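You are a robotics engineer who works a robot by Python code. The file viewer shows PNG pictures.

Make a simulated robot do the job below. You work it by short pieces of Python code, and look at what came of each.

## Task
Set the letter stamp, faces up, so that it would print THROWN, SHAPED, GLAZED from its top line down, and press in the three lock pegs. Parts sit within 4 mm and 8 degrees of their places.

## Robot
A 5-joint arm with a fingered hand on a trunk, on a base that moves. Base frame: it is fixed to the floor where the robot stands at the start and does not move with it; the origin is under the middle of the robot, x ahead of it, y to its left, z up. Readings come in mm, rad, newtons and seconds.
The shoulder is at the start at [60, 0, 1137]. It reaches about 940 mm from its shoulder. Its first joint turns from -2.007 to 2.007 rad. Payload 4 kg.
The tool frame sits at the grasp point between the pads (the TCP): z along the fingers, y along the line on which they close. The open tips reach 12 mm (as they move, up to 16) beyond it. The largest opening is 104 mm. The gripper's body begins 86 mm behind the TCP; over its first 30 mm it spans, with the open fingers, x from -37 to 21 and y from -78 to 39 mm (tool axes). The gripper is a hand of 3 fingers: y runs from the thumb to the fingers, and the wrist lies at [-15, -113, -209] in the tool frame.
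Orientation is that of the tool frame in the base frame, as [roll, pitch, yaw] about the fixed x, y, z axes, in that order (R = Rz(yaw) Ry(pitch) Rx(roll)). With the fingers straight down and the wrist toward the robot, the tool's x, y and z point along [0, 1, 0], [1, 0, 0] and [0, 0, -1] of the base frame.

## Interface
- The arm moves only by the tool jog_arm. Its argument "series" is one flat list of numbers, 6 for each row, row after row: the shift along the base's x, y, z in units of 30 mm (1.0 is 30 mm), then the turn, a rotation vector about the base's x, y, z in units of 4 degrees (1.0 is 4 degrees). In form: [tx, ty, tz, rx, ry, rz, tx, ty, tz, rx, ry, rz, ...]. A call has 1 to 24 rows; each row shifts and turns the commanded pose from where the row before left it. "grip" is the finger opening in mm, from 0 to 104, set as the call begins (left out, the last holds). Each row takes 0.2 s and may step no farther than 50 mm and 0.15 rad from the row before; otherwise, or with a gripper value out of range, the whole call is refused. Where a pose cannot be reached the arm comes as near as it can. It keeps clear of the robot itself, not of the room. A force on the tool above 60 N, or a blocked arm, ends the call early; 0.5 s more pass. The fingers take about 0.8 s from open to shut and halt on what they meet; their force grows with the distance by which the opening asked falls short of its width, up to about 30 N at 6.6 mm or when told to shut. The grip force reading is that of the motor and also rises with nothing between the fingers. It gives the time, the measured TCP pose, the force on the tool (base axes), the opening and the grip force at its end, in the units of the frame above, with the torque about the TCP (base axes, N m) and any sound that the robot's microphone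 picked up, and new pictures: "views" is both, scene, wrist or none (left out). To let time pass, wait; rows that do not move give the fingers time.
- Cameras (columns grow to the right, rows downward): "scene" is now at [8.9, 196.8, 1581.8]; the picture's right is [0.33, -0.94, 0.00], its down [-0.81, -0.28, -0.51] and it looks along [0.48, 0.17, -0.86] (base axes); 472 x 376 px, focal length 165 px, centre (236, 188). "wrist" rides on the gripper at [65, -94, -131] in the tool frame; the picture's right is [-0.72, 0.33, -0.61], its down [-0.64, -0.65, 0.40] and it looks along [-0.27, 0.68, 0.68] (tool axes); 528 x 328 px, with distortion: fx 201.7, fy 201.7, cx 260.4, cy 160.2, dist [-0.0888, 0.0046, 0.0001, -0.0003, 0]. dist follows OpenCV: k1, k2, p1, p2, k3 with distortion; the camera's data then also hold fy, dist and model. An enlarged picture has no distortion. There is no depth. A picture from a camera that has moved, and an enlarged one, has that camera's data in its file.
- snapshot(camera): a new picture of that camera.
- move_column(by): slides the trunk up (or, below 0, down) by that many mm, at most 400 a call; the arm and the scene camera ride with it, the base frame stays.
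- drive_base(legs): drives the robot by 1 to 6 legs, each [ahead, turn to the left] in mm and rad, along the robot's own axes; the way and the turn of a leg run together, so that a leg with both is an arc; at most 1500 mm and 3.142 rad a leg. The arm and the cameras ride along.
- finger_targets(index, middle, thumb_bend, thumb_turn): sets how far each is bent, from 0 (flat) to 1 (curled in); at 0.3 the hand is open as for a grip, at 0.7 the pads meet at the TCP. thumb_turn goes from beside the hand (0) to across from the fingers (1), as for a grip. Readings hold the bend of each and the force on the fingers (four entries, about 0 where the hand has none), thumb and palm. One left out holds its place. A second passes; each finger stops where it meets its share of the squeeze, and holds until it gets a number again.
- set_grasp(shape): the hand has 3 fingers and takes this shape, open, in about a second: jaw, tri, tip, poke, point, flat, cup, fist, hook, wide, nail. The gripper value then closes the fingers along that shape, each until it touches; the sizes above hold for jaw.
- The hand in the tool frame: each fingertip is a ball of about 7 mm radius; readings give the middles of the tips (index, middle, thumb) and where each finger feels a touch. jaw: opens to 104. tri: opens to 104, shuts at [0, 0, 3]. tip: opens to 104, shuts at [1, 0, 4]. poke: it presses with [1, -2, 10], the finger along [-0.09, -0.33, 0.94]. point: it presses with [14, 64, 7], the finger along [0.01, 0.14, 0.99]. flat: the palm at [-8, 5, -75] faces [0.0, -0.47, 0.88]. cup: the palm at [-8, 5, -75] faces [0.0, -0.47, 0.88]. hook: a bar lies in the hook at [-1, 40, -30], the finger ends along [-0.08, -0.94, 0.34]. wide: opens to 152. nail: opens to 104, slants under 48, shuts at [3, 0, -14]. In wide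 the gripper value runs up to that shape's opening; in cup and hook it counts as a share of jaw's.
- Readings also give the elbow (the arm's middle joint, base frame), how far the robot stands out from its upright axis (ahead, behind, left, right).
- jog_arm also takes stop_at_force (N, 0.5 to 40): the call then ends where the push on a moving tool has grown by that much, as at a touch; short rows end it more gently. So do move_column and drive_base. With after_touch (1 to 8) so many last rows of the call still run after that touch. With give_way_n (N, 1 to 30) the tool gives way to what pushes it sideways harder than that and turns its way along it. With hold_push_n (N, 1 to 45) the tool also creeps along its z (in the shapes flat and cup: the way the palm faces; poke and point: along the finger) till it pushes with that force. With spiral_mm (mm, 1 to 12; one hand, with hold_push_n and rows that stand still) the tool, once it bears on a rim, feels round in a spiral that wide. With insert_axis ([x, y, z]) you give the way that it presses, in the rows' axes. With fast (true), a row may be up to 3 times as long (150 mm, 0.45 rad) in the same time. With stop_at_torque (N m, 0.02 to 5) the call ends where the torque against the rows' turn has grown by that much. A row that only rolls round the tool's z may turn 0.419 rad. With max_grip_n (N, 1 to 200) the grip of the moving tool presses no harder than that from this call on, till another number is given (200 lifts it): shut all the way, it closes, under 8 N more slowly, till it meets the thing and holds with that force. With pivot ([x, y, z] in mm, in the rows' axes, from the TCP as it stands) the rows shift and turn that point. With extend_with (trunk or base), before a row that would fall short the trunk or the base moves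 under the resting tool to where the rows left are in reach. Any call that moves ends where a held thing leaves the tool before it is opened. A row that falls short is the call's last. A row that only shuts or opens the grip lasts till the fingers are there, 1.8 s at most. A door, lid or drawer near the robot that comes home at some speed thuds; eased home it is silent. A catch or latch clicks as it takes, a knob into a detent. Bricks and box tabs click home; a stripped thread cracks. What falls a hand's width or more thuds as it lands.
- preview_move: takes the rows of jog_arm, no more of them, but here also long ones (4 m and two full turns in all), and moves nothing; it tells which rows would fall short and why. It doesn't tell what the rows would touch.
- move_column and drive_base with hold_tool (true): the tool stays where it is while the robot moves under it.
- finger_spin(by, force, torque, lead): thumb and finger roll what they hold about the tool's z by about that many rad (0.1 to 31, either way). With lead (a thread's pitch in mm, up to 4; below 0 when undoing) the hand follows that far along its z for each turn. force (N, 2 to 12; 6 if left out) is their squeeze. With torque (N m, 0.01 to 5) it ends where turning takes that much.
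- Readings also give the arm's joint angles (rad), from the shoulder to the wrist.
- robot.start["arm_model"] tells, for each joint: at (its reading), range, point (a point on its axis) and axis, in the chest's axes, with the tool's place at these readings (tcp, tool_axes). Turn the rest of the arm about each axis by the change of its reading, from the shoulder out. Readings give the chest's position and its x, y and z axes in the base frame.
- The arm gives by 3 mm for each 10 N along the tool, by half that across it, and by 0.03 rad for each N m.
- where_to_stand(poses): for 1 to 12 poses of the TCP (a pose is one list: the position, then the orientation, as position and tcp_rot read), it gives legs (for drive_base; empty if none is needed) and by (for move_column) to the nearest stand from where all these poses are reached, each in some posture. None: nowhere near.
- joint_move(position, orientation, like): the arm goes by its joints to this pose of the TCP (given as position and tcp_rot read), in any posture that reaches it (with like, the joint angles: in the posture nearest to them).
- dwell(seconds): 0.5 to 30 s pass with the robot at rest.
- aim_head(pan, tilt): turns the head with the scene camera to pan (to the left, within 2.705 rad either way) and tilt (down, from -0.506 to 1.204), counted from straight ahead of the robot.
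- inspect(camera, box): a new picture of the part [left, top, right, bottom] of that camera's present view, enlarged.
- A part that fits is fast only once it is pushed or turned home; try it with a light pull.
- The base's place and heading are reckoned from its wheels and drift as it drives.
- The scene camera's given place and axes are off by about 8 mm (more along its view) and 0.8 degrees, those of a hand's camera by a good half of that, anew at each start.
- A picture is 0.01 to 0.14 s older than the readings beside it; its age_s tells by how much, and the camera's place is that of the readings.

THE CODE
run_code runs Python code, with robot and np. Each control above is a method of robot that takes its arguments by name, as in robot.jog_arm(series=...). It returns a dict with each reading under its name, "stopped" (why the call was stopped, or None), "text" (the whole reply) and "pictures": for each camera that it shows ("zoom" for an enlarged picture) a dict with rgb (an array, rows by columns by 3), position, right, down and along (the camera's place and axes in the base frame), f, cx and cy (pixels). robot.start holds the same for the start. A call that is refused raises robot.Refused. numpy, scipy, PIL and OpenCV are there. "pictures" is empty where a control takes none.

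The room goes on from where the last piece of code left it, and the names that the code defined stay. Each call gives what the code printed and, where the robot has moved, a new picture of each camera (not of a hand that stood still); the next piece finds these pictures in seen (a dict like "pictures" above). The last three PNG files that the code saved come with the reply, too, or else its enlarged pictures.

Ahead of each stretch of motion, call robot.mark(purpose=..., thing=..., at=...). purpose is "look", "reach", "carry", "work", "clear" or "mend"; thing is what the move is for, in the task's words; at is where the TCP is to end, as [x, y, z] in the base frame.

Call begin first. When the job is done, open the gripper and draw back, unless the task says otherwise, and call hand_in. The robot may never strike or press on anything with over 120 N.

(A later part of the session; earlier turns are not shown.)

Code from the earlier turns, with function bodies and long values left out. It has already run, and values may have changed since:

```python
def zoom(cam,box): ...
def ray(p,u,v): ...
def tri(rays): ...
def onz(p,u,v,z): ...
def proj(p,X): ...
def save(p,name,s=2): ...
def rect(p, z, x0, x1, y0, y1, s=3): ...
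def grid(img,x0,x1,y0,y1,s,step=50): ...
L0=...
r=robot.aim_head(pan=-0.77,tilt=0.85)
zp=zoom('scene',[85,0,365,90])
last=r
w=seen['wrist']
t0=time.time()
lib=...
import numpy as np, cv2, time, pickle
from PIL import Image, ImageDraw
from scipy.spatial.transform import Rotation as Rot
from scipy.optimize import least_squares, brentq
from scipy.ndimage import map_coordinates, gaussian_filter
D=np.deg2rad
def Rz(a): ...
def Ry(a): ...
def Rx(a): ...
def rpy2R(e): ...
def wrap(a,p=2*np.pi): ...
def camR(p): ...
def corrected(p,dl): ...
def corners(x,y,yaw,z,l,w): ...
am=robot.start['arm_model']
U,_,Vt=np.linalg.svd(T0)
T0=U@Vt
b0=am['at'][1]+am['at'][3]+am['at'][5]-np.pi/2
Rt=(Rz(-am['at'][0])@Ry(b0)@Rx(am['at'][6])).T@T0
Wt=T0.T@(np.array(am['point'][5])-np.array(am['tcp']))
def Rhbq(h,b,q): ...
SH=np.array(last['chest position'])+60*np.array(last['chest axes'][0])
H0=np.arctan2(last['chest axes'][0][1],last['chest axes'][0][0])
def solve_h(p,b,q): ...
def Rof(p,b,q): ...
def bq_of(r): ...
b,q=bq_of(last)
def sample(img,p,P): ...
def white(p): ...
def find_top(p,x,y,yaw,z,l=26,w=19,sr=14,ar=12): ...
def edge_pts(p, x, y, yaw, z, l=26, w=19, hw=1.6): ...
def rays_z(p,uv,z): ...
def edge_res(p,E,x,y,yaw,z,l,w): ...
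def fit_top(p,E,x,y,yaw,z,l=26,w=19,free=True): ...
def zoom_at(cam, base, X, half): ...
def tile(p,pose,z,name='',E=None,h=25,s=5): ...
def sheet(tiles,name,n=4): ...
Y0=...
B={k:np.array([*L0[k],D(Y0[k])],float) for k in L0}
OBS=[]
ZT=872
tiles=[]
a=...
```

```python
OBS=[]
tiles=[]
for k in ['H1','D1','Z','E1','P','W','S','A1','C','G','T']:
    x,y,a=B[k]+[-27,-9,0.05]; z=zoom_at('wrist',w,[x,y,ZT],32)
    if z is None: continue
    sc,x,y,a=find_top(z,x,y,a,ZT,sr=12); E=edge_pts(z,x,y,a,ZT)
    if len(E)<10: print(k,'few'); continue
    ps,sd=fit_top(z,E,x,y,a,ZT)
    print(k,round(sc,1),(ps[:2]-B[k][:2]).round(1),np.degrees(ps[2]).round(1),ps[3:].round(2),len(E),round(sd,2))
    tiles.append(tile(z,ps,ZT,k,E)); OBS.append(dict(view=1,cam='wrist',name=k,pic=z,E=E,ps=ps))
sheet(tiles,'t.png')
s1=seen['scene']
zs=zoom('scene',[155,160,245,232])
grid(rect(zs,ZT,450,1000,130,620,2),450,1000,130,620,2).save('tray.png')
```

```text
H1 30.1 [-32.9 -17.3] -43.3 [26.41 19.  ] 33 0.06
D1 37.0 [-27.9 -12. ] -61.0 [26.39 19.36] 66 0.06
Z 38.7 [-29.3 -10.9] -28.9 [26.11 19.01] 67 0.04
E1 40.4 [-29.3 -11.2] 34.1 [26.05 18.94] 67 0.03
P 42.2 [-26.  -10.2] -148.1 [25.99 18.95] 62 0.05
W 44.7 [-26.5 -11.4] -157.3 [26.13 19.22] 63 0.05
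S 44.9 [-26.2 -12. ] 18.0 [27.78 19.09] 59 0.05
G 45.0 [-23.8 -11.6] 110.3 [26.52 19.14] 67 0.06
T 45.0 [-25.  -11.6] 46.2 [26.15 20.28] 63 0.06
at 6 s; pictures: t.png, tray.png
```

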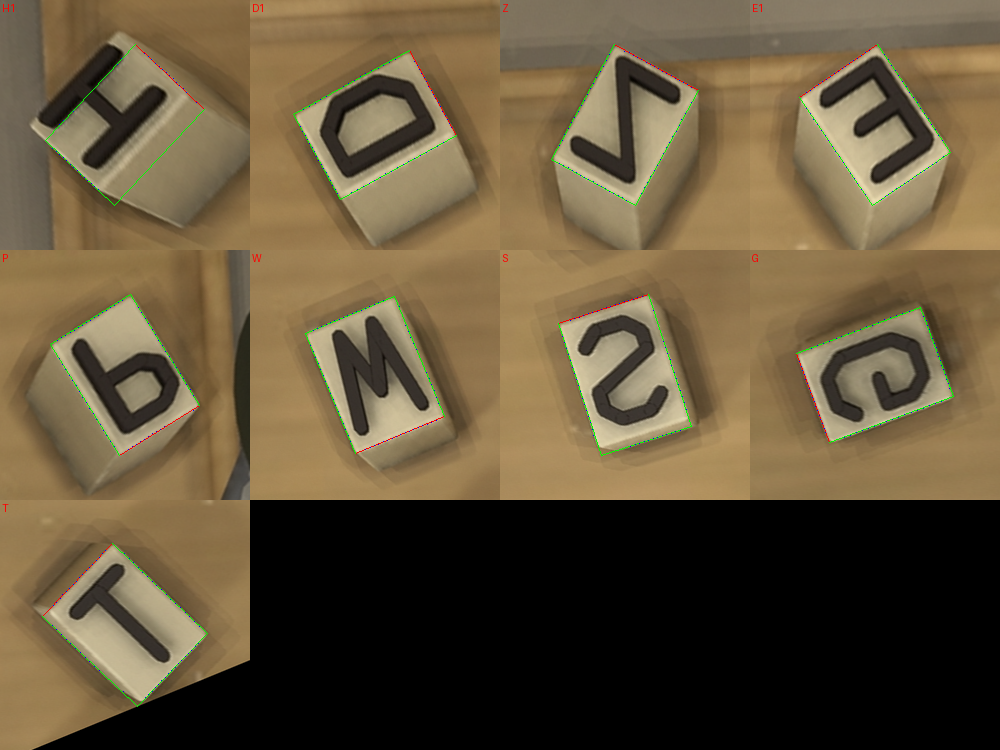

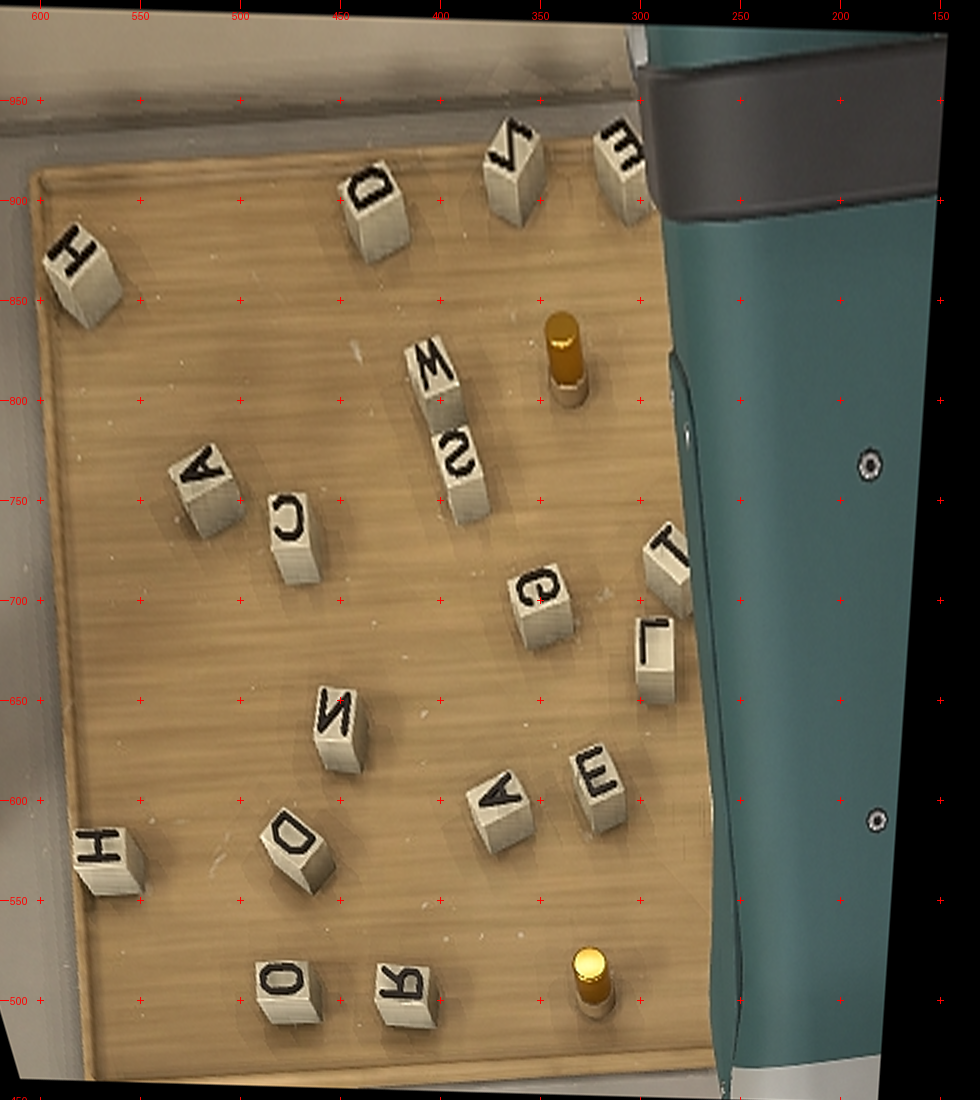

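```python
OBS=[o for o in OBS if o['name']!='H1']
for k in B: B[k]=B[k]+[-25,-11,0.02]
for o in OBS: B[o['name']]=o['ps'][:3].copy()
def bq_from_tilt(phi,theta=0.0,flip=False):
    # down vector in tool axes; phi>0 -> pinch axis turned left of the arm plane
    v=np.array([np.sin(phi)*np.cos(theta)*SG,np.sin(theta),np.cos(phi)*np.cos(theta)])
    u=Rt@v     # = (sin b, -cos b sin q, -cos b cos q)
    b=np.arcsin(u[0]); q=np.arctan2(-u[1],-u[2])
    if flip: b=np.pi-b; q=q-np.pi*np.sign(q if q!=0 else 1)
    return b,q
def pinch_heading(p,b,q):
    y=Rof(p,b,q)[:,1]; return np.arctan2(y[1],y[0])
SG=1
if wrap(pinch_heading([700,190,900],*bq_from_tilt(0.3)))<0: SG=-1
def phi_for(p,psi,theta=0.0,flip=False):
    return brentq(lambda f: wrap(pinch_heading(p,*bq_from_tilt(f,theta,flip))-psi,np.pi),-1.3,1.3)
LOG=[]
def keep(r,tag=''):
    global last
    last=r; LOG.append((tag,{k:v for k,v in r.items() if k not in('pictures','text')})); return r
def show(r=None):
    r=r or last
    print('t',r['time_s'],'p',r['position'],'rot',r['tcp_rot'],'F',r['wrist_force'],'w',r['width'],'ff',r['finger_force'],r['finger forces'],'tips',r['fingertips'],'j',r['joint angles'],'stop',r['stopped'])
def rows_from(poses,p0,R0):
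    out=[]
    for p,R in poses:
        out+=list((p-p0)/30)+list(np.degrees(Rot.from_matrix(R@R0.T).as_rotvec())/4); p0,R0=p,R
    return [float(round(x,5)) for x in out]
from scipy.interpolate import PchipInterpolator
def plan(keys,vmax=45,wmax=0.135,ease=True,nmin=2):
    # keys: rows of (x,y,z,b,q); smooth path, cut into rows
    K=np.array(keys,float); sc=np.array([1/vmax]*3+[1/wmax]*2)
    d=np.r_[0,np.cumsum(np.sqrt(np.linalg.norm(np.diff(K,axis=0)*sc,axis=1)+1e-6))]
    f=PchipInterpolator(d,K); t=np.linspace(0,d[-1],300); Q=f(t)
    Rs=Rot.from_matrix(np.array([Rof(k[:3],k[3],k[4]) for k in Q]))
    c=np.maximum(np.linalg.norm(np.diff(Q[:,:3],axis=0),axis=1)/vmax,(Rs[1:]*Rs[:-1].inv()).magnitude()/wmax)
    s=np.r_[0,np.cumsum(c+1e-9)]; n=max(int(np.ceil(s[-1]+(1.0 if ease else 0))),nmin)
    wgt=np.ones(n)
    if ease and n>2: wgt[0]=0.6; wgt[-1]=0.4
    u=np.cumsum(wgt)/wgt.sum()*s[-1]
    Q=f(np.interp(u,s,t)); return Q
def poses_of(Q): return [(k[:3],Rof(k[:3],k[3],k[4])) for k in Q]
print(SG,[ (f,np.degrees(bq_from_tilt(D(f))).round(1),np.degrees(pinch_heading([700,190.4,900],*bq_from_tilt(D(f)))).round(1)) for f in (-30,0,20,33,45)])
robot.mark(purpose='reach',thing='letter T',at=[700,276,872])
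r=keep(robot.set_grasp(shape='tip')); show()
cur=np.r_[r['position'],bq_of(r)]
x,y,a=B['T']; f=phi_for([x,y,870],a); print(np.degrees(f))
Q=plan([cur,np.r_[x,y,945,bq_from_tilt(f)]])
rows=rows_from(poses_of(Q),np.array(r['position']),rpy2R(r['tcp_rot']))
print(robot.preview_move(series=rows)['text'])
r=keep(robot.jog_arm(series=rows,grip=46)); show()
print(Q[-1],Rot.from_matrix(poses_of(Q)[-1][1]).as_euler('xyz'),bq_of(r))
```

```text
1 [(-30, array([43.8, 43.8]), np.float64(-37.7)), (0, array([53., -0.]), np.float64(-1.8)), (20, array([ 48.6, -31.2]), np.float64(25.0)), (33, array([ 42. , -47.2]), np.float64(37.7)), (45, array([ 34.4, -59. ]), np.float64(45.8))]
t 6.6 p [827.1, 285.3, 1019.8] rot [3.141, 0.006, 1.71] F [-0.1, 1.0, -0.3] w 97.6 ff 0.0 [0.0, 0.1, 0.0, 0.1, 0.0, 0.0] tips [[0.5, 58.6, 1.5], [-8.7, -4.2, -41.9], [0.3, -58.5, 2.3]] j [0.613, 0.531, 0.0, 1.682, 0.0, 0.284, -0.01] stop None
Traceback (most recent call last):
  File "code11", line 48, in <module>
    x,y,a=B['T']; f=phi_for([x,y,870],a); print(np.degrees(f))
                    ~~~~~~~^^^^^^^^^^^^^
  File "code11", line 17, in phi_for
    return brentq(lambda f: wrap(pinch_heading(p,*bq_from_tilt(f,theta,flip))-psi,np.pi),-1.3,1.3)
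ValueError: f(a) and f(b) must have different signs
at 7 s; pictures: scene, wrist
```

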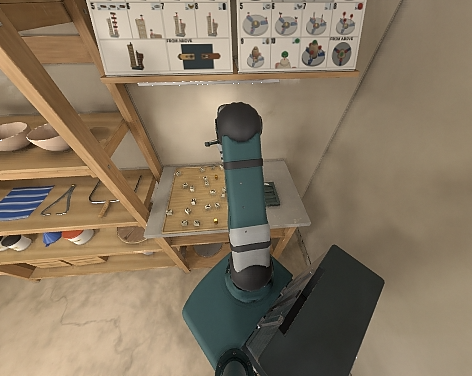

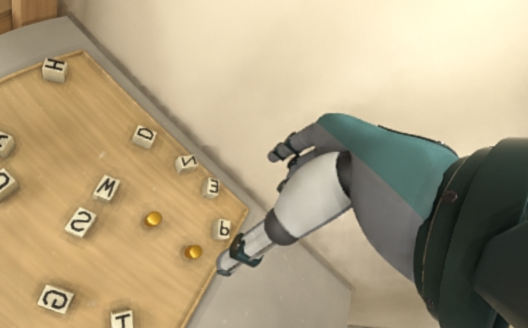

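```python
def phi_for(p,psi,theta=0.0,flip=False):
    h=np.arctan2(p[1]-SH[1],p[0]-SH[0]); tgt=wrap(psi-h,np.pi)
    return brentq(lambda f: wrap(pinch_heading(p,*bq_from_tilt(f,theta,flip))-h,np.pi)-tgt,-1.3,1.3)
r=last
cur=np.r_[r['position'],bq_of(r)]
x,y,a=B['T']; f=phi_for([x,y,870],a); print(np.degrees(f))
Q=plan([cur,np.r_[x,y,945,bq_from_tilt(f)]])
rows=rows_from(poses_of(Q),np.array(r['position']),rpy2R(r['tcp_rot']))
pv=robot.preview_move(series=rows); print(pv)
r=keep(robot.jog_arm(series=rows,grip=46)); show()
print(Q[-1],Rot.from_matrix(poses_of(Q)[-1][1]).as_euler('xyz'),bq_of(r))
```

```text
31.27039017624555
{'stopped': None, 'text': 'every row is in reach\nfingertips at the last pose, as now bent (base frame): [[740.0, 318.0, 943.0], [684.0, 285.0, 989.0], [658.0, 233.0, 943.0]]', 'every row is in reach': '', 'fingertips at the last pose, as now bent (base frame)': [[740.0, 318.0, 943.0], [684.0, 285.0, 989.0], [658.0, 233.0, 943.0]], 'pictures': {}}
t 10.7 p [696.7, 275.0, 943.3] rot [-3.14, 0.546, 2.378] F [-0.2, -0.3, 0.4] w 46.2 ff 0.1 [0.1, 0.1, 0.1, 0.1, 0.0, 0.0] tips [[-0.2, 29.8, 3.4], [-9.2, -4.0, -47.2], [0.2, -31.1, 3.2]] j [0.541, 0.394, 0.0, 2.314, 0.0, -0.386, -0.791] stop None
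[ 7.00004722e+02  2.76403418e+02  9.45000000e+02  7.51315485e-01
 -7.89947946e-01] [3.14159265 0.54577127 2.37651182] (0.7512036732051035, -0.791)
at 11 s; pictures: scene, wrist
```

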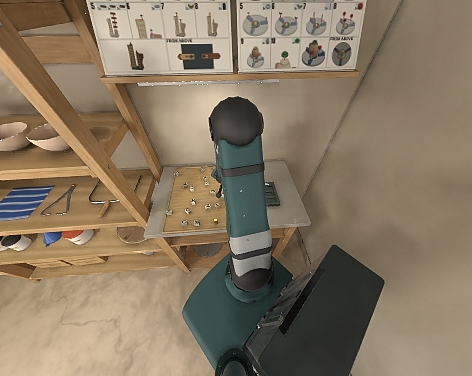

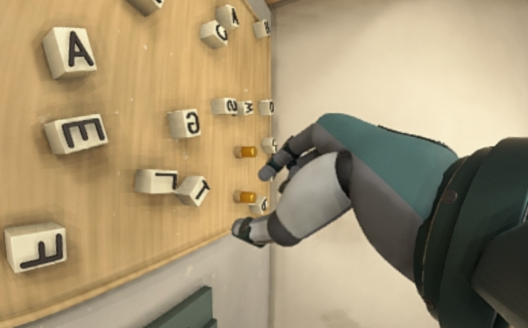

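```python
w=seen['wrist']
z=zoom('wrist',[110,95,300,245]); save(z,'a.png')
for zz in (860,866,872,878): print(zz,onz(w,197,190,zz).round(1),onz(w,192,124,zz).round(1))
print(B['T'],B['G'])
grid(rect(w,868,520,800,180,480,3),520,800,180,480,3).save('b.png')
```

```text
860 [714.  277.8 860. ] [700.4 349.3 860. ]
866 [707.7 278.4 866. ] [694.5 347.3 866. ]
872 [701.3 279.  872. ] [688.7 345.2 872. ]
878 [695.  279.6 878. ] [682.9 343.1 878. ]
[700.00472161 276.40341773   0.80571549] [682.23041513 343.40220772   1.92469128]
at 11 s; pictures: a.png, b.png
```

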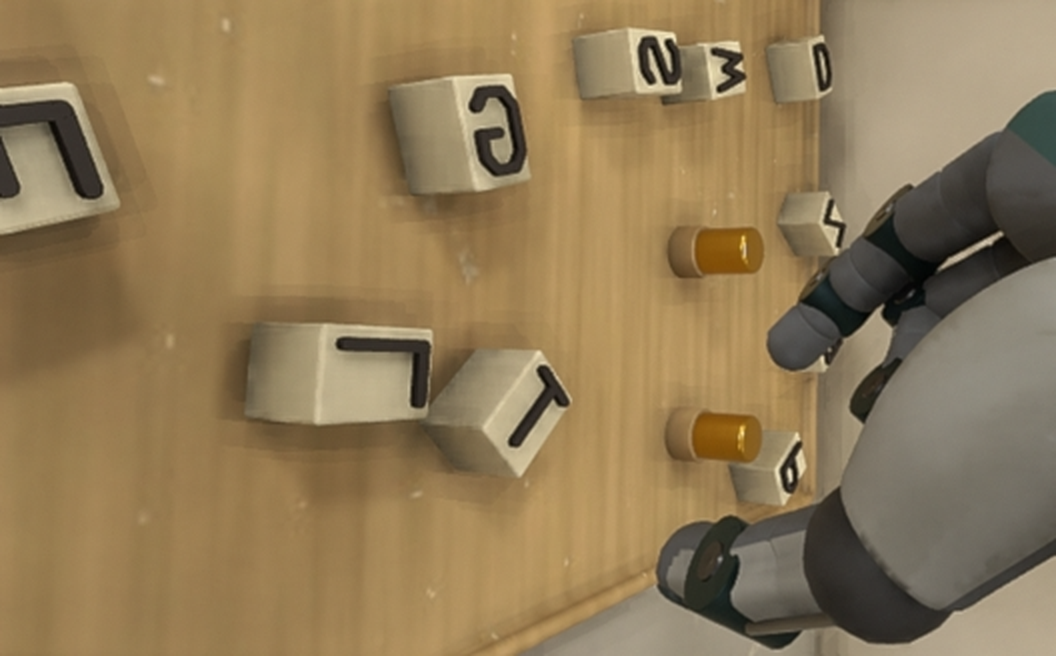

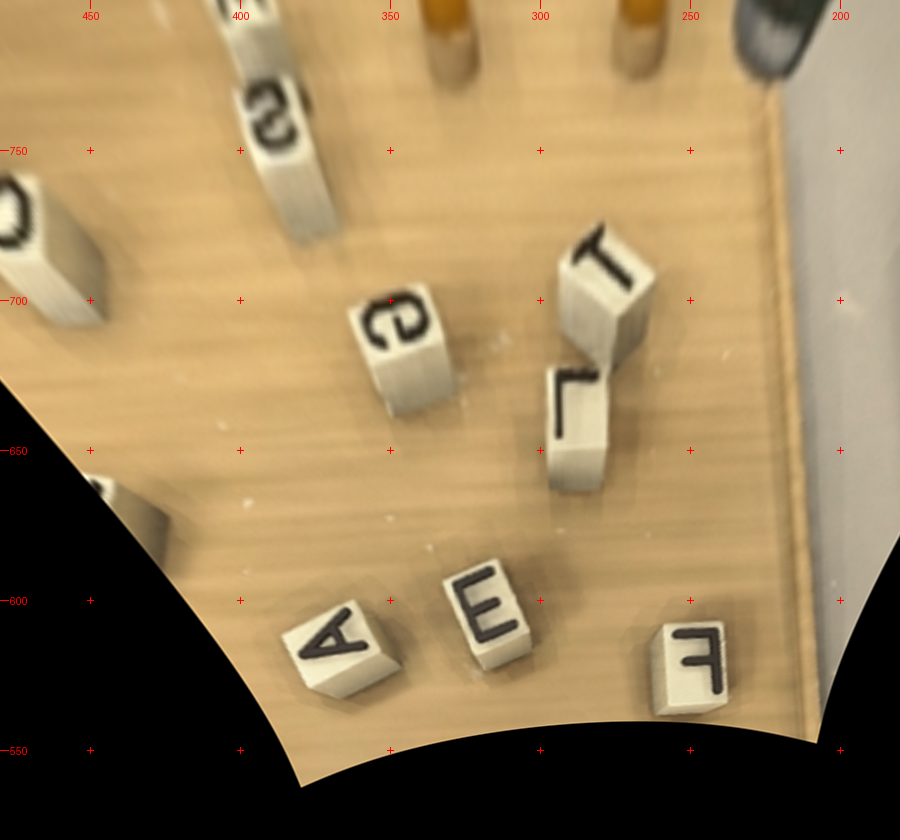

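```python
ZT=875
tiles=[]
for k in ['T','G','L','E2','A2','F','S','W','C','A1','D1']:
    x,y,a=B[k]
    if k in('L','E2','A2','F','C','A1'): x+=8; y+=4
    z=zoom_at('wrist',w,[x,y,ZT],32)
    if z is None: continue
    sc,x,y,a=find_top(z,x,y,a,ZT,sr=10); E=edge_pts(z,x,y,a,ZT)
    if len(E)<10: print(k,'few'); continue
    ps,sd=fit_top(z,E,x,y,a,ZT)
    print(k,round(sc,1),ps[:2].round(1),(ps[:2]-B[k][:2]).round(1),np.degrees(ps[2]).round(1),ps[3:].round(2),len(E),round(sd,2))
    tiles.append(tile(z,ps,ZT,k,E)); OBS.append(dict(view=2,cam='wrist',name=k,pic=z,E=E,ps=ps))
sheet(tiles,'t.png')
def tool_of(r): return np.array(r['position'],float),rpy2R(r['tcp_rot'])
zt=zoom('wrist',[218,160,306,245]); 
p,R=tool_of(last)
def draw_ball(d,pic,C,rad,s,col):
    o=np.array(pic['position']); v=C-o; L=np.linalg.norm(v); v/=L
    e1=np.cross(v,[0,0,1.]); e1/=np.linalg.norm(e1); e2=np.cross(v,e1); t=np.linspace(0,2*np.pi,60)
    P=C-v*rad*rad/L+rad*np.sqrt(1-rad*rad/L/L)*(np.cos(t)[:,None]*e1+np.sin(t)[:,None]*e2)
    for u,vv in proj(pic,P): d.point(((u+.5)*s,(vv+.5)*s),fill=col)
def up(pic,s=2): return Image.fromarray(pic['rgb']).resize((pic['rgb'].shape[1]*s,pic['rgb'].shape[0]*s),Image.LANCZOS)
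im=up(zt); d=ImageDraw.Draw(im)
for i in (0,2): draw_ball(d,zt,p+R@np.array(last['fingertips'][i]),7,2,(255,0,0))
im.save('a.png')
print(R.T@(np.array(zt['position'])-p), (R.T@camR(zt)).round(4))
```

```text
T 32.7 [703.4 277.7] [3.4 1.3] 46.1 [26.17 19.14] 65 0.05
G 34.4 [685.7 345. ] [3.5 1.6] 110.0 [26.21 19.28] 57 0.04
L 31.7 [654.3 287.6] [1.3 2.6] 180.0 [26.  19.1] 41 0.04
E2 43.6 [595.6 316.8] [7.6 0.8] -156.2 [26.17 19.26] 68 0.04
A2 44.7 [584.  366.2] [6.  1.2] 117.2 [26.18 19.05] 68 0.06
F 40.4 [577.7 250.2] [7.7 2.2] 3.4 [26.08 19.15] 64 0.04
S 37.0 [750.6 384.4] [3.8 1.4] 17.1 [26.59 19.02] 52 0.08
W 40.0 [793.9 396.5] [2.3 0.8] -157.4 [26.67 19.04] 58 0.07
C 28.1 [720.  468.1] [ 4.  -0.9] 2.9 [26.43 19.56] 52 0.07
A1 32.7 [743.5 511.6] [ 1.5 -2.4] 118.7 [26.3  19.92] 50 0.09
D1 28.3 [867.9 421.5] [-10.2  -4.6] -65.1 [26.9 19. ] 26 0.18
[  64.78491299  -92.57539492 -130.83791998] [[-0.7189 -0.6404 -0.2703]
 [ 0.3265 -0.6544  0.682 ]
 [-0.6136  0.402   0.6796]]
at 11 s; pictures: t.png, a.png
```

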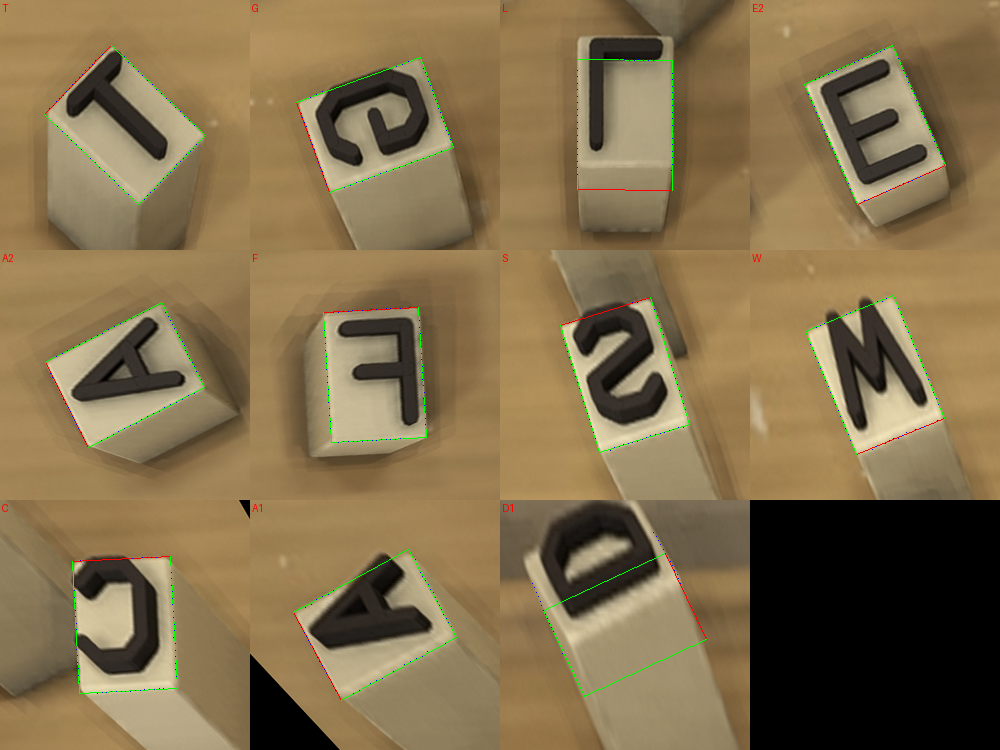

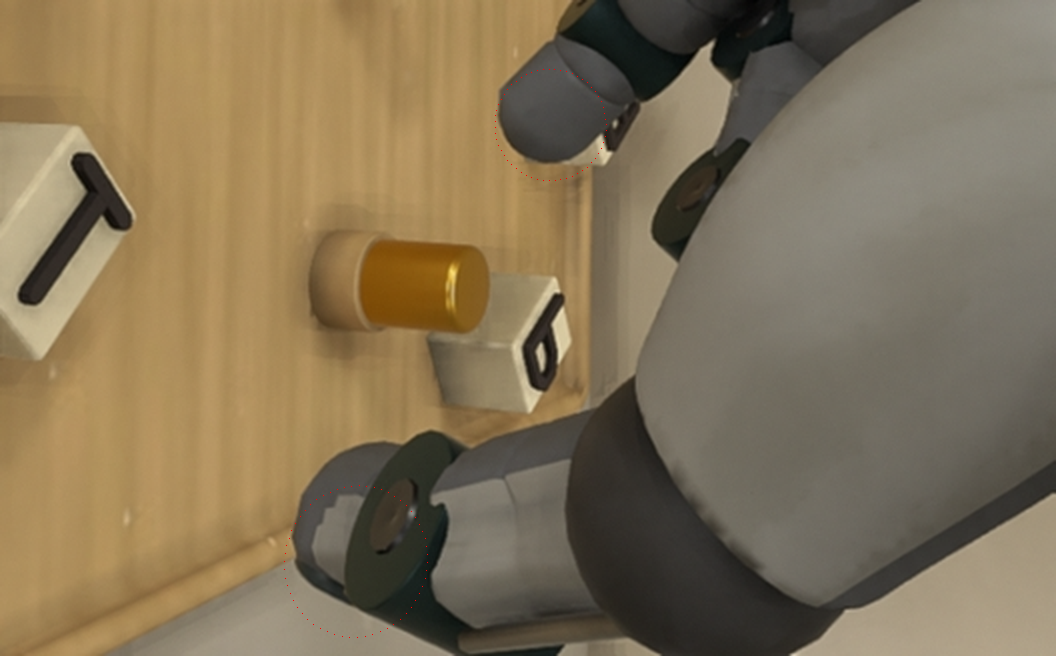

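```python
OBS=[o for o in OBS if not(o['view']==2 and o['name'] in('L','D1','C','A1')) ]
for o in OBS:
    if o['view']==1 and o['name']=='S': o['E']=o['E'][o['E'][:,0]!=2]
    if o['view']==1 and o['name']=='T': o['E']=o['E'][o['E'][:,0]!=3]
for o in OBS:
    if o['view']==2: B[o['name']]=o['ps'][:3].copy()
B['L']=np.array([659.5,287.6,D(180)]); B['C']=np.array([720,468,D(3)]); B['A1']=np.array([743.5,511.6,D(118.7)])
def arc_pts(pic,c,r0,a0,a1,n=20):
    im=pic['rgb'].astype(float); g=gaussian_filter(im[...,0]-0.6*im[...,2],0.7); out=[]
    for a in D(np.linspace(a0,a1,n)):
        s=np.arange(r0*0.6,r0*1.4,0.1); v=map_coordinates(g,[c[1]+s*np.sin(a),c[0]+s*np.cos(a)],order=1)
        k=(v[10:]-v[:-10]).argmax()+5; out.append((c[0]+s[k]*np.cos(a),c[1]+s[k]*np.sin(a)))
    return np.array(out)
pi_=arc_pts(zt,(277,53),27,85,215); pt_=arc_pts(zt,(184,258),38,150,262)
im=up(zt); d=ImageDraw.Draw(im)
for P in np.r_[pi_,pt_]: d.ellipse([(P[0]+.5)*2-1,(P[1]+.5)*2-1,(P[0]+.5)*2+1,(P[1]+.5)*2+1],fill=(0,255,0))
BALLS=[dict(pic=zt,uv=pi_,C=p+R@np.array(last['fingertips'][0]),k=0),dict(pic=zt,uv=pt_,C=p+R@np.array(last['fingertips'][2]),k=1)]
def dirs(pic,uv):
    d=np.c_[(uv[:,0]-pic['cx'])/pic['f'],(uv[:,1]-pic['cy'])/pic['f'],np.ones(len(uv))]@camR(pic).T
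    return d/np.linalg.norm(d,axis=1)[:,None]
def bundle(obs,balls,wb=1.0,dl0=None,verbose=True):
    names=sorted({o['name'] for o in obs}); views=sorted({o['view'] for o in obs})
    first={n:[o for o in obs if o['name']==n][-1]['ps'][:3] for n in names}
    x0=np.r_[np.zeros(6) if dl0 is None else dl0,26,19,ZT,7,7,np.concatenate([first[n] for n in names]),np.zeros(6*len(views))]
    nb=11+3*len(names)
    def res(a):
        out=[a[:3]/4,a[3:6]/0.008,(a[9:11]-7)/1.0]
        for o in obs:
            i=names.index(o['name']); j=views.index(o['view'])
            pc=corrected(o['pic'],a[:6]+a[nb+6*j:nb+6*j+6])
            out.append(edge_res(pc,o['E'],*a[11+3*i:14+3*i],a[8],a[6],a[7])/0.5)
        for b in balls:
            pc=corrected(b['pic'],a[:6]); dd=dirs(pc,b['uv'])
            out.append(wb*(np.linalg.norm(np.cross(dd,b['C']-pc['position']),axis=1)-a[9+b['k']])/1.2)
        v=a[nb:].reshape(-1,6); out+= [v[:,:3].ravel()/0.3,v[:,3:].ravel()/0.001]
        return np.concatenate(out)
    s=least_squares(res,x0,x_scale='jac'); a=s.x
    cov=np.linalg.inv(s.jac.T@s.jac); sd=np.sqrt(np.diag(cov))
    if verbose: print('dl',a[:3].round(2),np.degrees(a[3:6]).round(2),'sd',sd[:3].round(2),np.degrees(sd[3:6]).round(2),'l,w,z,r',a[6:11].round(2),sd[6:11].round(2),'cost',round(s.cost,1),len(s.fun))
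    return a,{n:a[11+3*i:14+3*i] for i,n in enumerate(names)},a[nb:].reshape(-1,6)
for wb in (0,1):
    a,bl,vv=bundle(OBS,BALLS,wb); print({k:(v[:2].round(1),np.degrees(v[2]).round(1)) for k,v in bl.items() if k in 'TGSW'}); print(vv.round(4))
DL=a[:6].copy()
for i in (0,2): draw_ball(d,corrected(zt,DL),p+R@np.array(last['fingertips'][i]),a[9+i//2],2,(255,0,0))
im.save('a.png')
```

```text
dl [-1.13  3.37  0.34] [ 0.12  0.22 -0.17] sd [2.5  3.23 3.83] [0.24 0.09 0.17] l,w,z,r [ 25.52  18.6  878.04   7.     7.  ] [0.37 0.27 4.15 1.   1.  ] cost 20.1 982
{'G': (array([682.5, 340.5]), np.float64(110.3)), 'S': (array([745.7, 379.2]), np.float64(17.7)), 'T': (array([700.1, 275.1]), np.float64(46.2)), 'W': (array([788.3, 391.3]), np.float64(-157.1))}
[[-0.0291  0.0004  0.0054 -0.0001  0.0003 -0.0001]
 [ 0.0227  0.0186 -0.0035  0.0001 -0.0003  0.0001]]
dl [-1.45  2.91 -2.91] [ 0.25  0.22 -0.24] sd [0.68 0.91 2.62] [0.18 0.09 0.13] l,w,z,r [ 25.73  18.75 878.11   7.26   7.32] [0.16 0.12 1.15 0.55 0.45] cost 21.6 982
{'G': (array([680.3, 341.4]), np.float64(110.4)), 'S': (array([744. , 380.6]), np.float64(17.8)), 'T': (array([698.3, 275.6]), np.float64(46.3)), 'W': (array([786.9, 392.9]), np.float64(-157.0))}
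[[ 0.0025  0.0281  0.0435 -0.0001  0.0004 -0.0003]
 [ 0.0288 -0.0316 -0.0294  0.0002 -0.0002  0.0002]]
at 11 s; pictures: a.png
```

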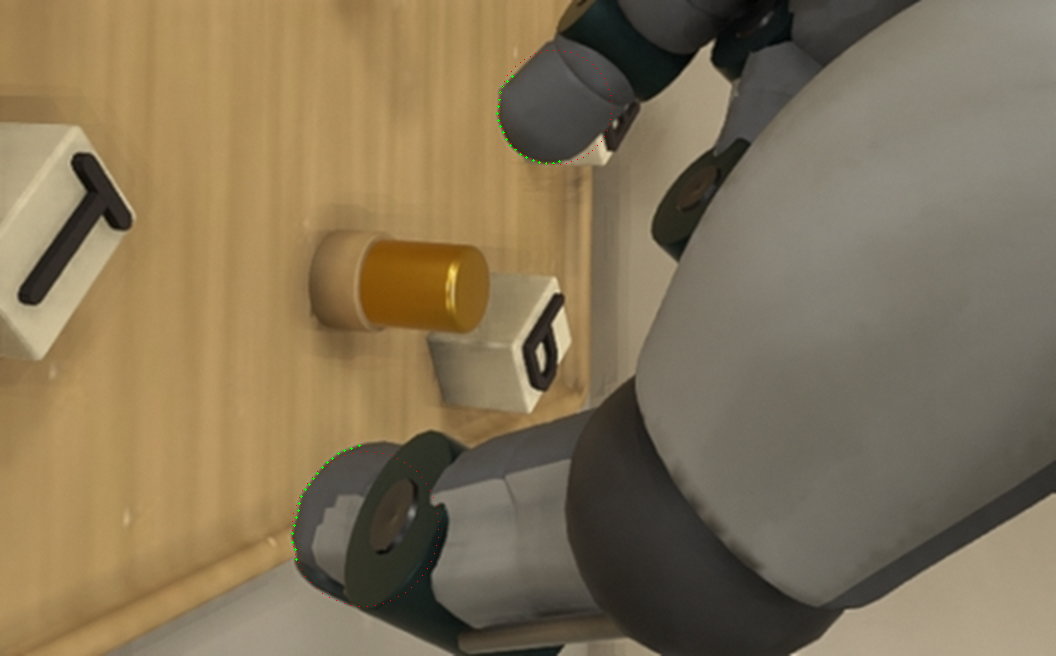

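```python
for k in bl: B[k]=bl[k].copy()
ZT=a[8]; BL,BW=a[6],a[7]
for rr,pic in ((robot.start,robot.start['pictures']['wrist']),(LOG[0][1],OBS[0]['pic']),(last,zt)):
    p,R=tool_of(rr); print((R.T@(np.array(pic['position'])-p)).round(2),np.degrees(Rot.from_matrix(R.T@camR(pic)).as_rotvec()).round(2))
print(robot.preview_move(series=[0,0,0,0,0,0])['text'])
def box_draw(d,pic,x,y,yaw,zt_,h,s=2,l=26,w=19,col=(255,0,0)):
    C=np.r_[corners(x,y,yaw,zt_,l,w),corners(x,y,yaw,zt_-h,l,w)]; uv=(proj(pic,C)+.5)*s
    for i in range(4):
        for A_,B_ in ((i,(i+1)%4),(4+i,4+(i+1)%4),(i,i+4)):
            for t in np.linspace(0,1,25): d.point(tuple(uv[A_]*(1-t)+uv[B_]*t),fill=col)
ims=[]
for nm in ('T','G'):
    o=[o for o in OBS if o['name']==nm and o['view']==2][0]; pc=corrected(o['pic'],DL)
    im=up(pc); d=ImageDraw.Draw(im); box_draw(d,pc,*B[nm],ZT,25,l=BL,w=BW); im.save(nm+'.png')
```

```text
[  64.24  -94.09 -132.37] [-38.84  48.08 134.4 ]
[  65.65  -94.32 -131.65] [-38.88  47.87 134.46]
[  64.78  -92.58 -130.84] [-38.93  47.74 134.44]
every row is in reach
fingertips at the last pose, as now bent (base frame): [[721.0, 297.0, 941.0], [684.0, 285.0, 989.0], [679.0, 253.0, 942.0]]
at 11 s; pictures: scene, wrist, T.png, G.png
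```

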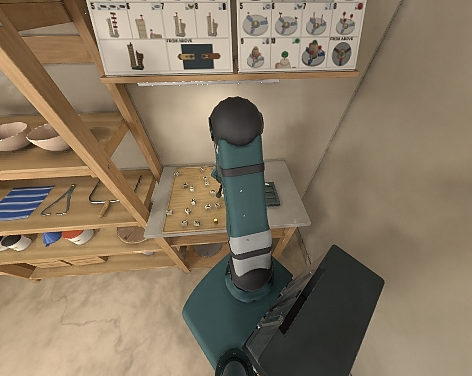

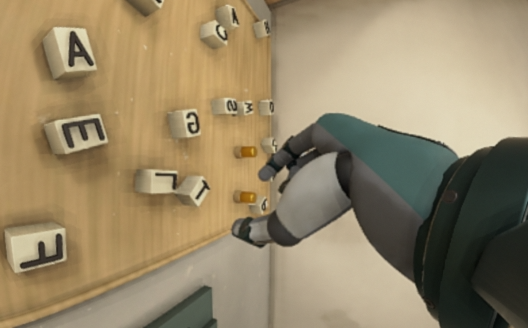

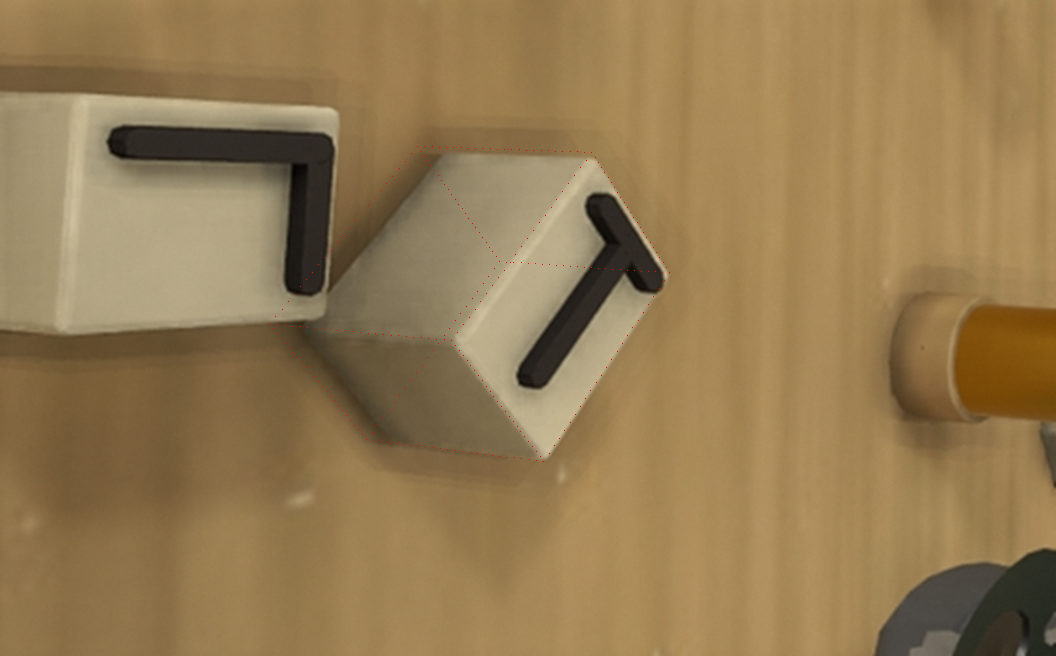

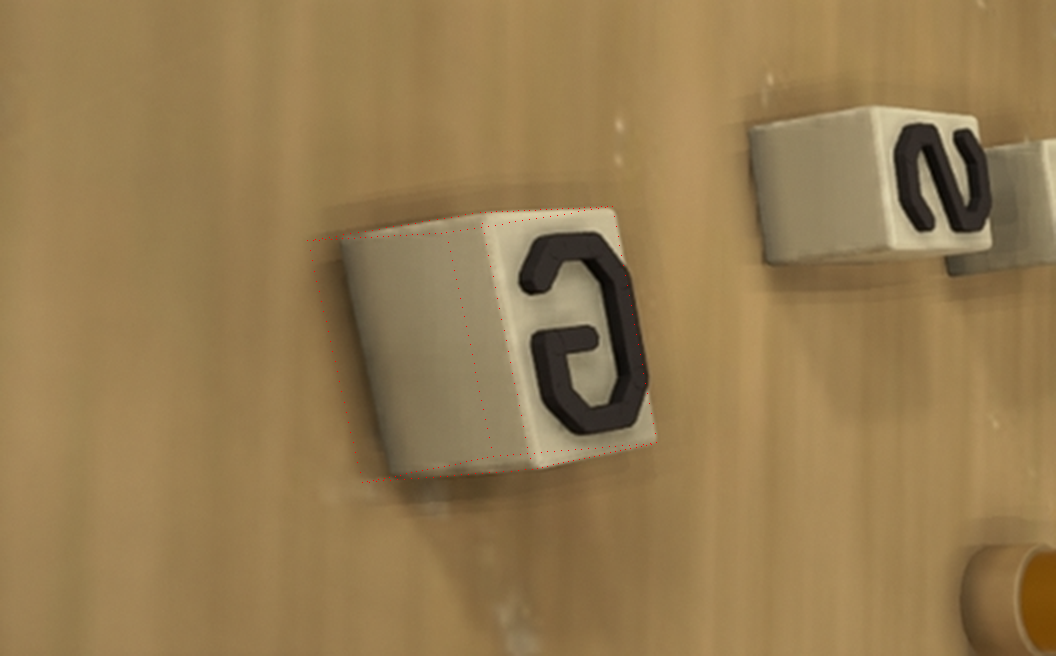

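```python
BH=20.3
CT=[]
def add_ct(rr,pic):
    p,R=tool_of(rr); CT.append((R.T@(np.array(pic['position'])-p),Rot.from_matrix(R.T@camR(pic))))
for rr,pic in ((robot.start,robot.start['pictures']['wrist']),(LOG[0][1],OBS[0]['pic']),(last,zt)): add_ct(rr,pic)
def ct():
    t=np.mean([c[0] for c in CT],0); n=len(CT); t=(t*n+np.array([65,-94,-131.])*4)/(n+4)
    return t,Rot.concatenate([c[1] for c in CT]).mean().as_matrix()
def tool_from_pic(pic):
    t,Rc=ct(); R=camR(pic)@Rc.T; return np.array(pic['position'])-R@t,R
BALLS[0]['tip']=np.array(last['fingertips'][0]); BALLS[1]['tip']=np.array(last['fingertips'][2])
def rebundle(verbose=True):
    global DL,ZT,BL,BW
    for b in BALLS:
        p,R=tool_from_pic(b['pic']); b['C']=p+R@b['tip']
    a,bl,vv=bundle(OBS,BALLS,1,verbose=verbose); DL=a[:6].copy(); ZT=a[8]; BL,BW=a[6],a[7]
    return bl,vv
bl,vv=rebundle()
for k in bl: B[k]=bl[k].copy()
print(B['T'])
PC=np.array([0.2,-0.5,3.7])   # pinch centre in tool axes
def pose_of_key(k):
    R=Rof(k[:3],k[3],k[4])
    for _ in range(2): p=k[:3]-R@PC; R=Rof(p,k[3],k[4])
    return k[:3]-R@PC,R
class St: pass
S_=St()
S_.R=poses_of(Q)[-1][1]; S_.bq=np.array(Q[-1][3:]); S_.pic=w
S_.p=tool_from_pic(w)[0]     # where the commanded TCP is taken to be
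def true_pinch(pic=None):
    p,R=tool_from_pic(pic or S_.pic); return p+R@PC
def cur_key(): return np.r_[S_.p+S_.R@PC,S_.bq]
def sync(): S_.p=true_pinch()-S_.R@PC
def jog(Qk,tag='',hold=0,**kw):
    poses=[pose_of_key(k) for k in Qk]; poses+= [poses[-1]]*hold
    rows=rows_from(poses,S_.p,S_.R)
    pv=robot.preview_move(series=rows)['text']
    if not pv.startswith('every row is in reach'): raise RuntimeError(pv)
    r=keep(robot.jog_arm(series=rows,views='wrist',**kw),tag)
    S_.pic=r['pictures']['wrist']; add_ct(r,S_.pic)
    S_.p,S_.R=poses[-1]; S_.bq=np.array(Qk[-1][3:])
    tp=true_pinch(); p,R=tool_from_pic(S_.pic)
    print(tag,'n',len(poses),'t',r['time_s'],'pinch',tp.round(2),'err',(tp-Qk[-1][:3]).round(2),'rerr',np.degrees(Rot.from_matrix(R@S_.R.T).as_rotvec()).round(2),'F',r['wrist_force'],'w',r['width'],'ff',r['finger_force'],r['finger forces'],'tips',r['fingertips'][0],r['fingertips'][2],'STOP '+str(r['stopped']) if r['stopped'] else '')
    return r
def go(keys,tag='',vmax=45,wmax=0.135,nmin=2,**kw):
    return jog(plan([cur_key()]+[np.array(k,float) for k in keys],vmax,wmax,nmin=nmin),tag,**kw)
def key(x,y,z,psi,theta=0.,flip=False):
    return np.r_[x,y,z,bq_from_tilt(phi_for([x,y,z],psi,theta,flip),theta,flip)]
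x,y,a=B['T']
robot.mark(purpose='reach',thing='letter T',at=[x,y,ZT-5])
kT=key(x,y,ZT-5,a)
r=go([kT],'down',vmax=25,grip=37)
def near_pic(X=None,half=30,name='a.png',blocks=()):
    X=true_pinch() if X is None else X
    z=zoom_at('wrist',S_.pic,X,half); pc=corrected(z,DL); im=up(pc); d=ImageDraw.Draw(im)
    for b in blocks: box_draw(d,pc,b[0],b[1],b[2],b[3] if len(b)>3 else ZT,BH,l=BL,w=BW)
    if name: im.save(name)
    return z
z=near_pic(blocks=[B['T']])
```

```text
dl [-1.2   2.35 -2.32] [ 0.17  0.22 -0.18] sd [0.69 0.92 2.61] [0.19 0.09 0.13] l,w,z,r [ 25.72  18.74 878.12   7.25   7.4 ] [0.15 0.12 1.14 0.55 0.45] cost 21.2 982
[698.81603172 275.88040453   0.80672089]
down n 4 t 12.1 pinch [700.02 275.17 873.84] err [ 1.2  -0.71  0.72] rerr [-0.01 -0.   -0.2 ] F [-0.4, -0.5, 0.9] w 38.3 ff 0.0 [0.0, 0.0, 0.0, 0.0, 0.0, 0.1] tips [-1.0, 26.3, 4.5] [0.4, -27.4, 2.4]
at 12 s; pictures: scene, wrist, a.png
```

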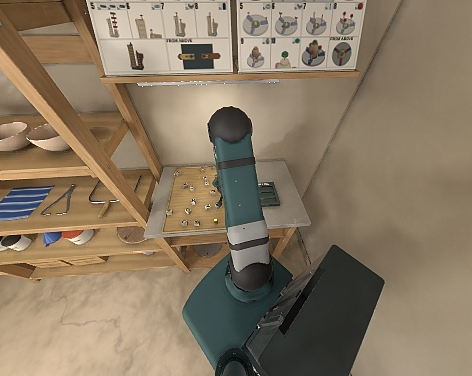

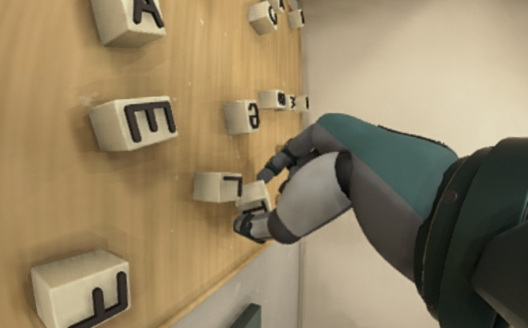

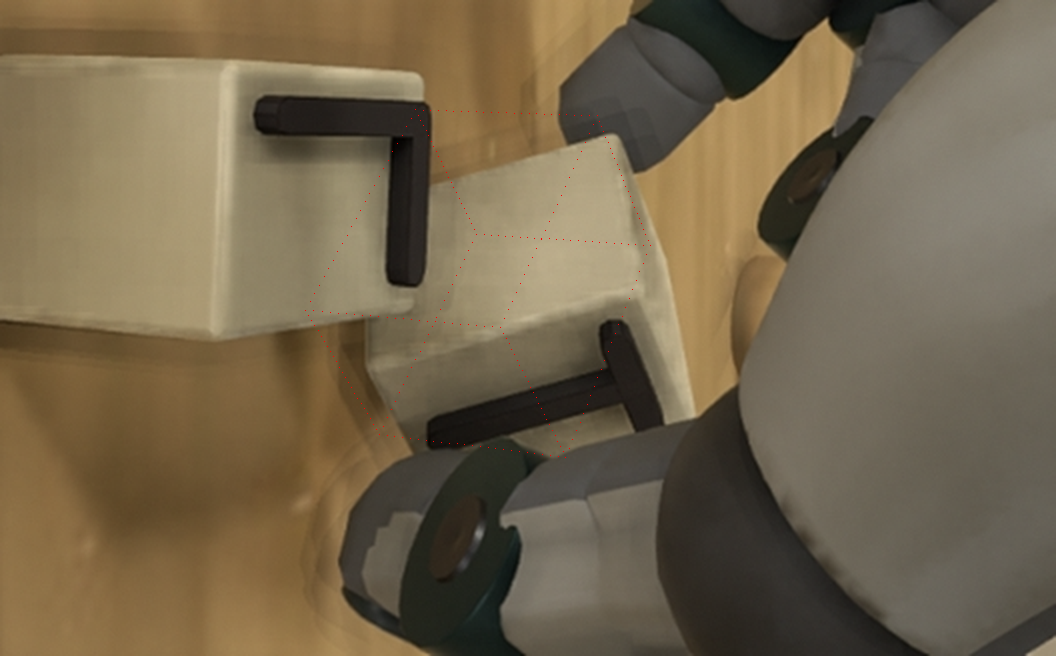

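```python
for t,l in LOG[-2:]: print(t,{k:l[k] for k in ('time_s','position','joint angles','chest position','fingertips','bend','width')}, [k for k in l if k not in robot.start])
print(last['text'])
w=robot.snapshot(camera='wrist')['pictures']['wrist']
print(tool_from_pic(w)[0],tool_from_pic(S_.pic)[0])
S_.pic=w
z=near_pic(half=35)
save(zoom('wrist',[150,100,370,280]),'b.png')
save(zoom('scene',[180,160,250,215]),'c.png')
```

```text
{'time_s': 10.7, 'position': [696.7, 275.0, 943.3], 'joint angles': [0.541, 0.394, 0.0, 2.314, 0.0, -0.386, -0.791], 'chest position': [165.5, 149.9, 1136.6], 'fingertips': [[-0.2, 29.8, 3.4], [-9.2, -4.0, -47.2], [0.2, -31.1, 3.2]], 'bend': [0.52, 0.93, 0.53, 1.0], 'width': 46.2} ["joints allow a turn about the tool's z of"]
down {'time_s': 12.1, 'position': [698.9, 276.4, 876.0], 'joint angles': [0.539, 0.6, 0.0, 2.285, 0.0, -0.564, -0.791], 'chest position': [164.6, 150.3, 1138.2], 'fingertips': [[-1.0, 26.3, 4.5], [-9.2, -4.0, -47.2], [0.4, -27.4, 2.4]], 'bend': [0.55, 0.93, 0.55, 1.0], 'width': 38.3} ["joints allow a turn about the tool's z of"]
time_s: 12.1
position: [698.9, 276.4, 876.0]
tcp_rot: [3.141, 0.547, 2.377]
wrist_force: [-0.4, -0.5, 0.9]
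moment: [0.02, -0.04, -0.03]
width: 38.3
finger_force: 0.0
shape: tip
bend: [0.55, 0.93, 0.55, 1.0]
finger forces: [0.0, 0.0, 0.0, 0.0, 0.0, 0.1]
fingertips: [[-1.0, 26.3, 4.5], [-9.2, -4.0, -47.2], [0.4, -27.4, 2.4]]
joint angles: [0.539, 0.6, 0.0, 2.285, 0.0, -0.564, -0.791]
elbow: [424.8, 234.4, 1395.4]
joints allow a turn about the tool's z of: [0.0, 0.0]
trunk travel left (down, up): [-650.0, 340.0]
robot x, y, heading: [165.3, 152.4, 0.743]
stands out: [526.0, 286.0, 326.0, 326.0]
chest position: [164.6, 150.3, 1138.2]
chest axes: [[0.7375, 0.6754, 0.0004], [-0.6754, 0.7375, -0.0004], [-0.0006, 0.0, 1.0]]
head pan, tilt: [-0.771, 0.848]
[697.59845795 275.87188866 876.82138195] [699.09893443 276.74738475 877.10499295]
at 12 s; pictures: a.png, b.png, c.png
```

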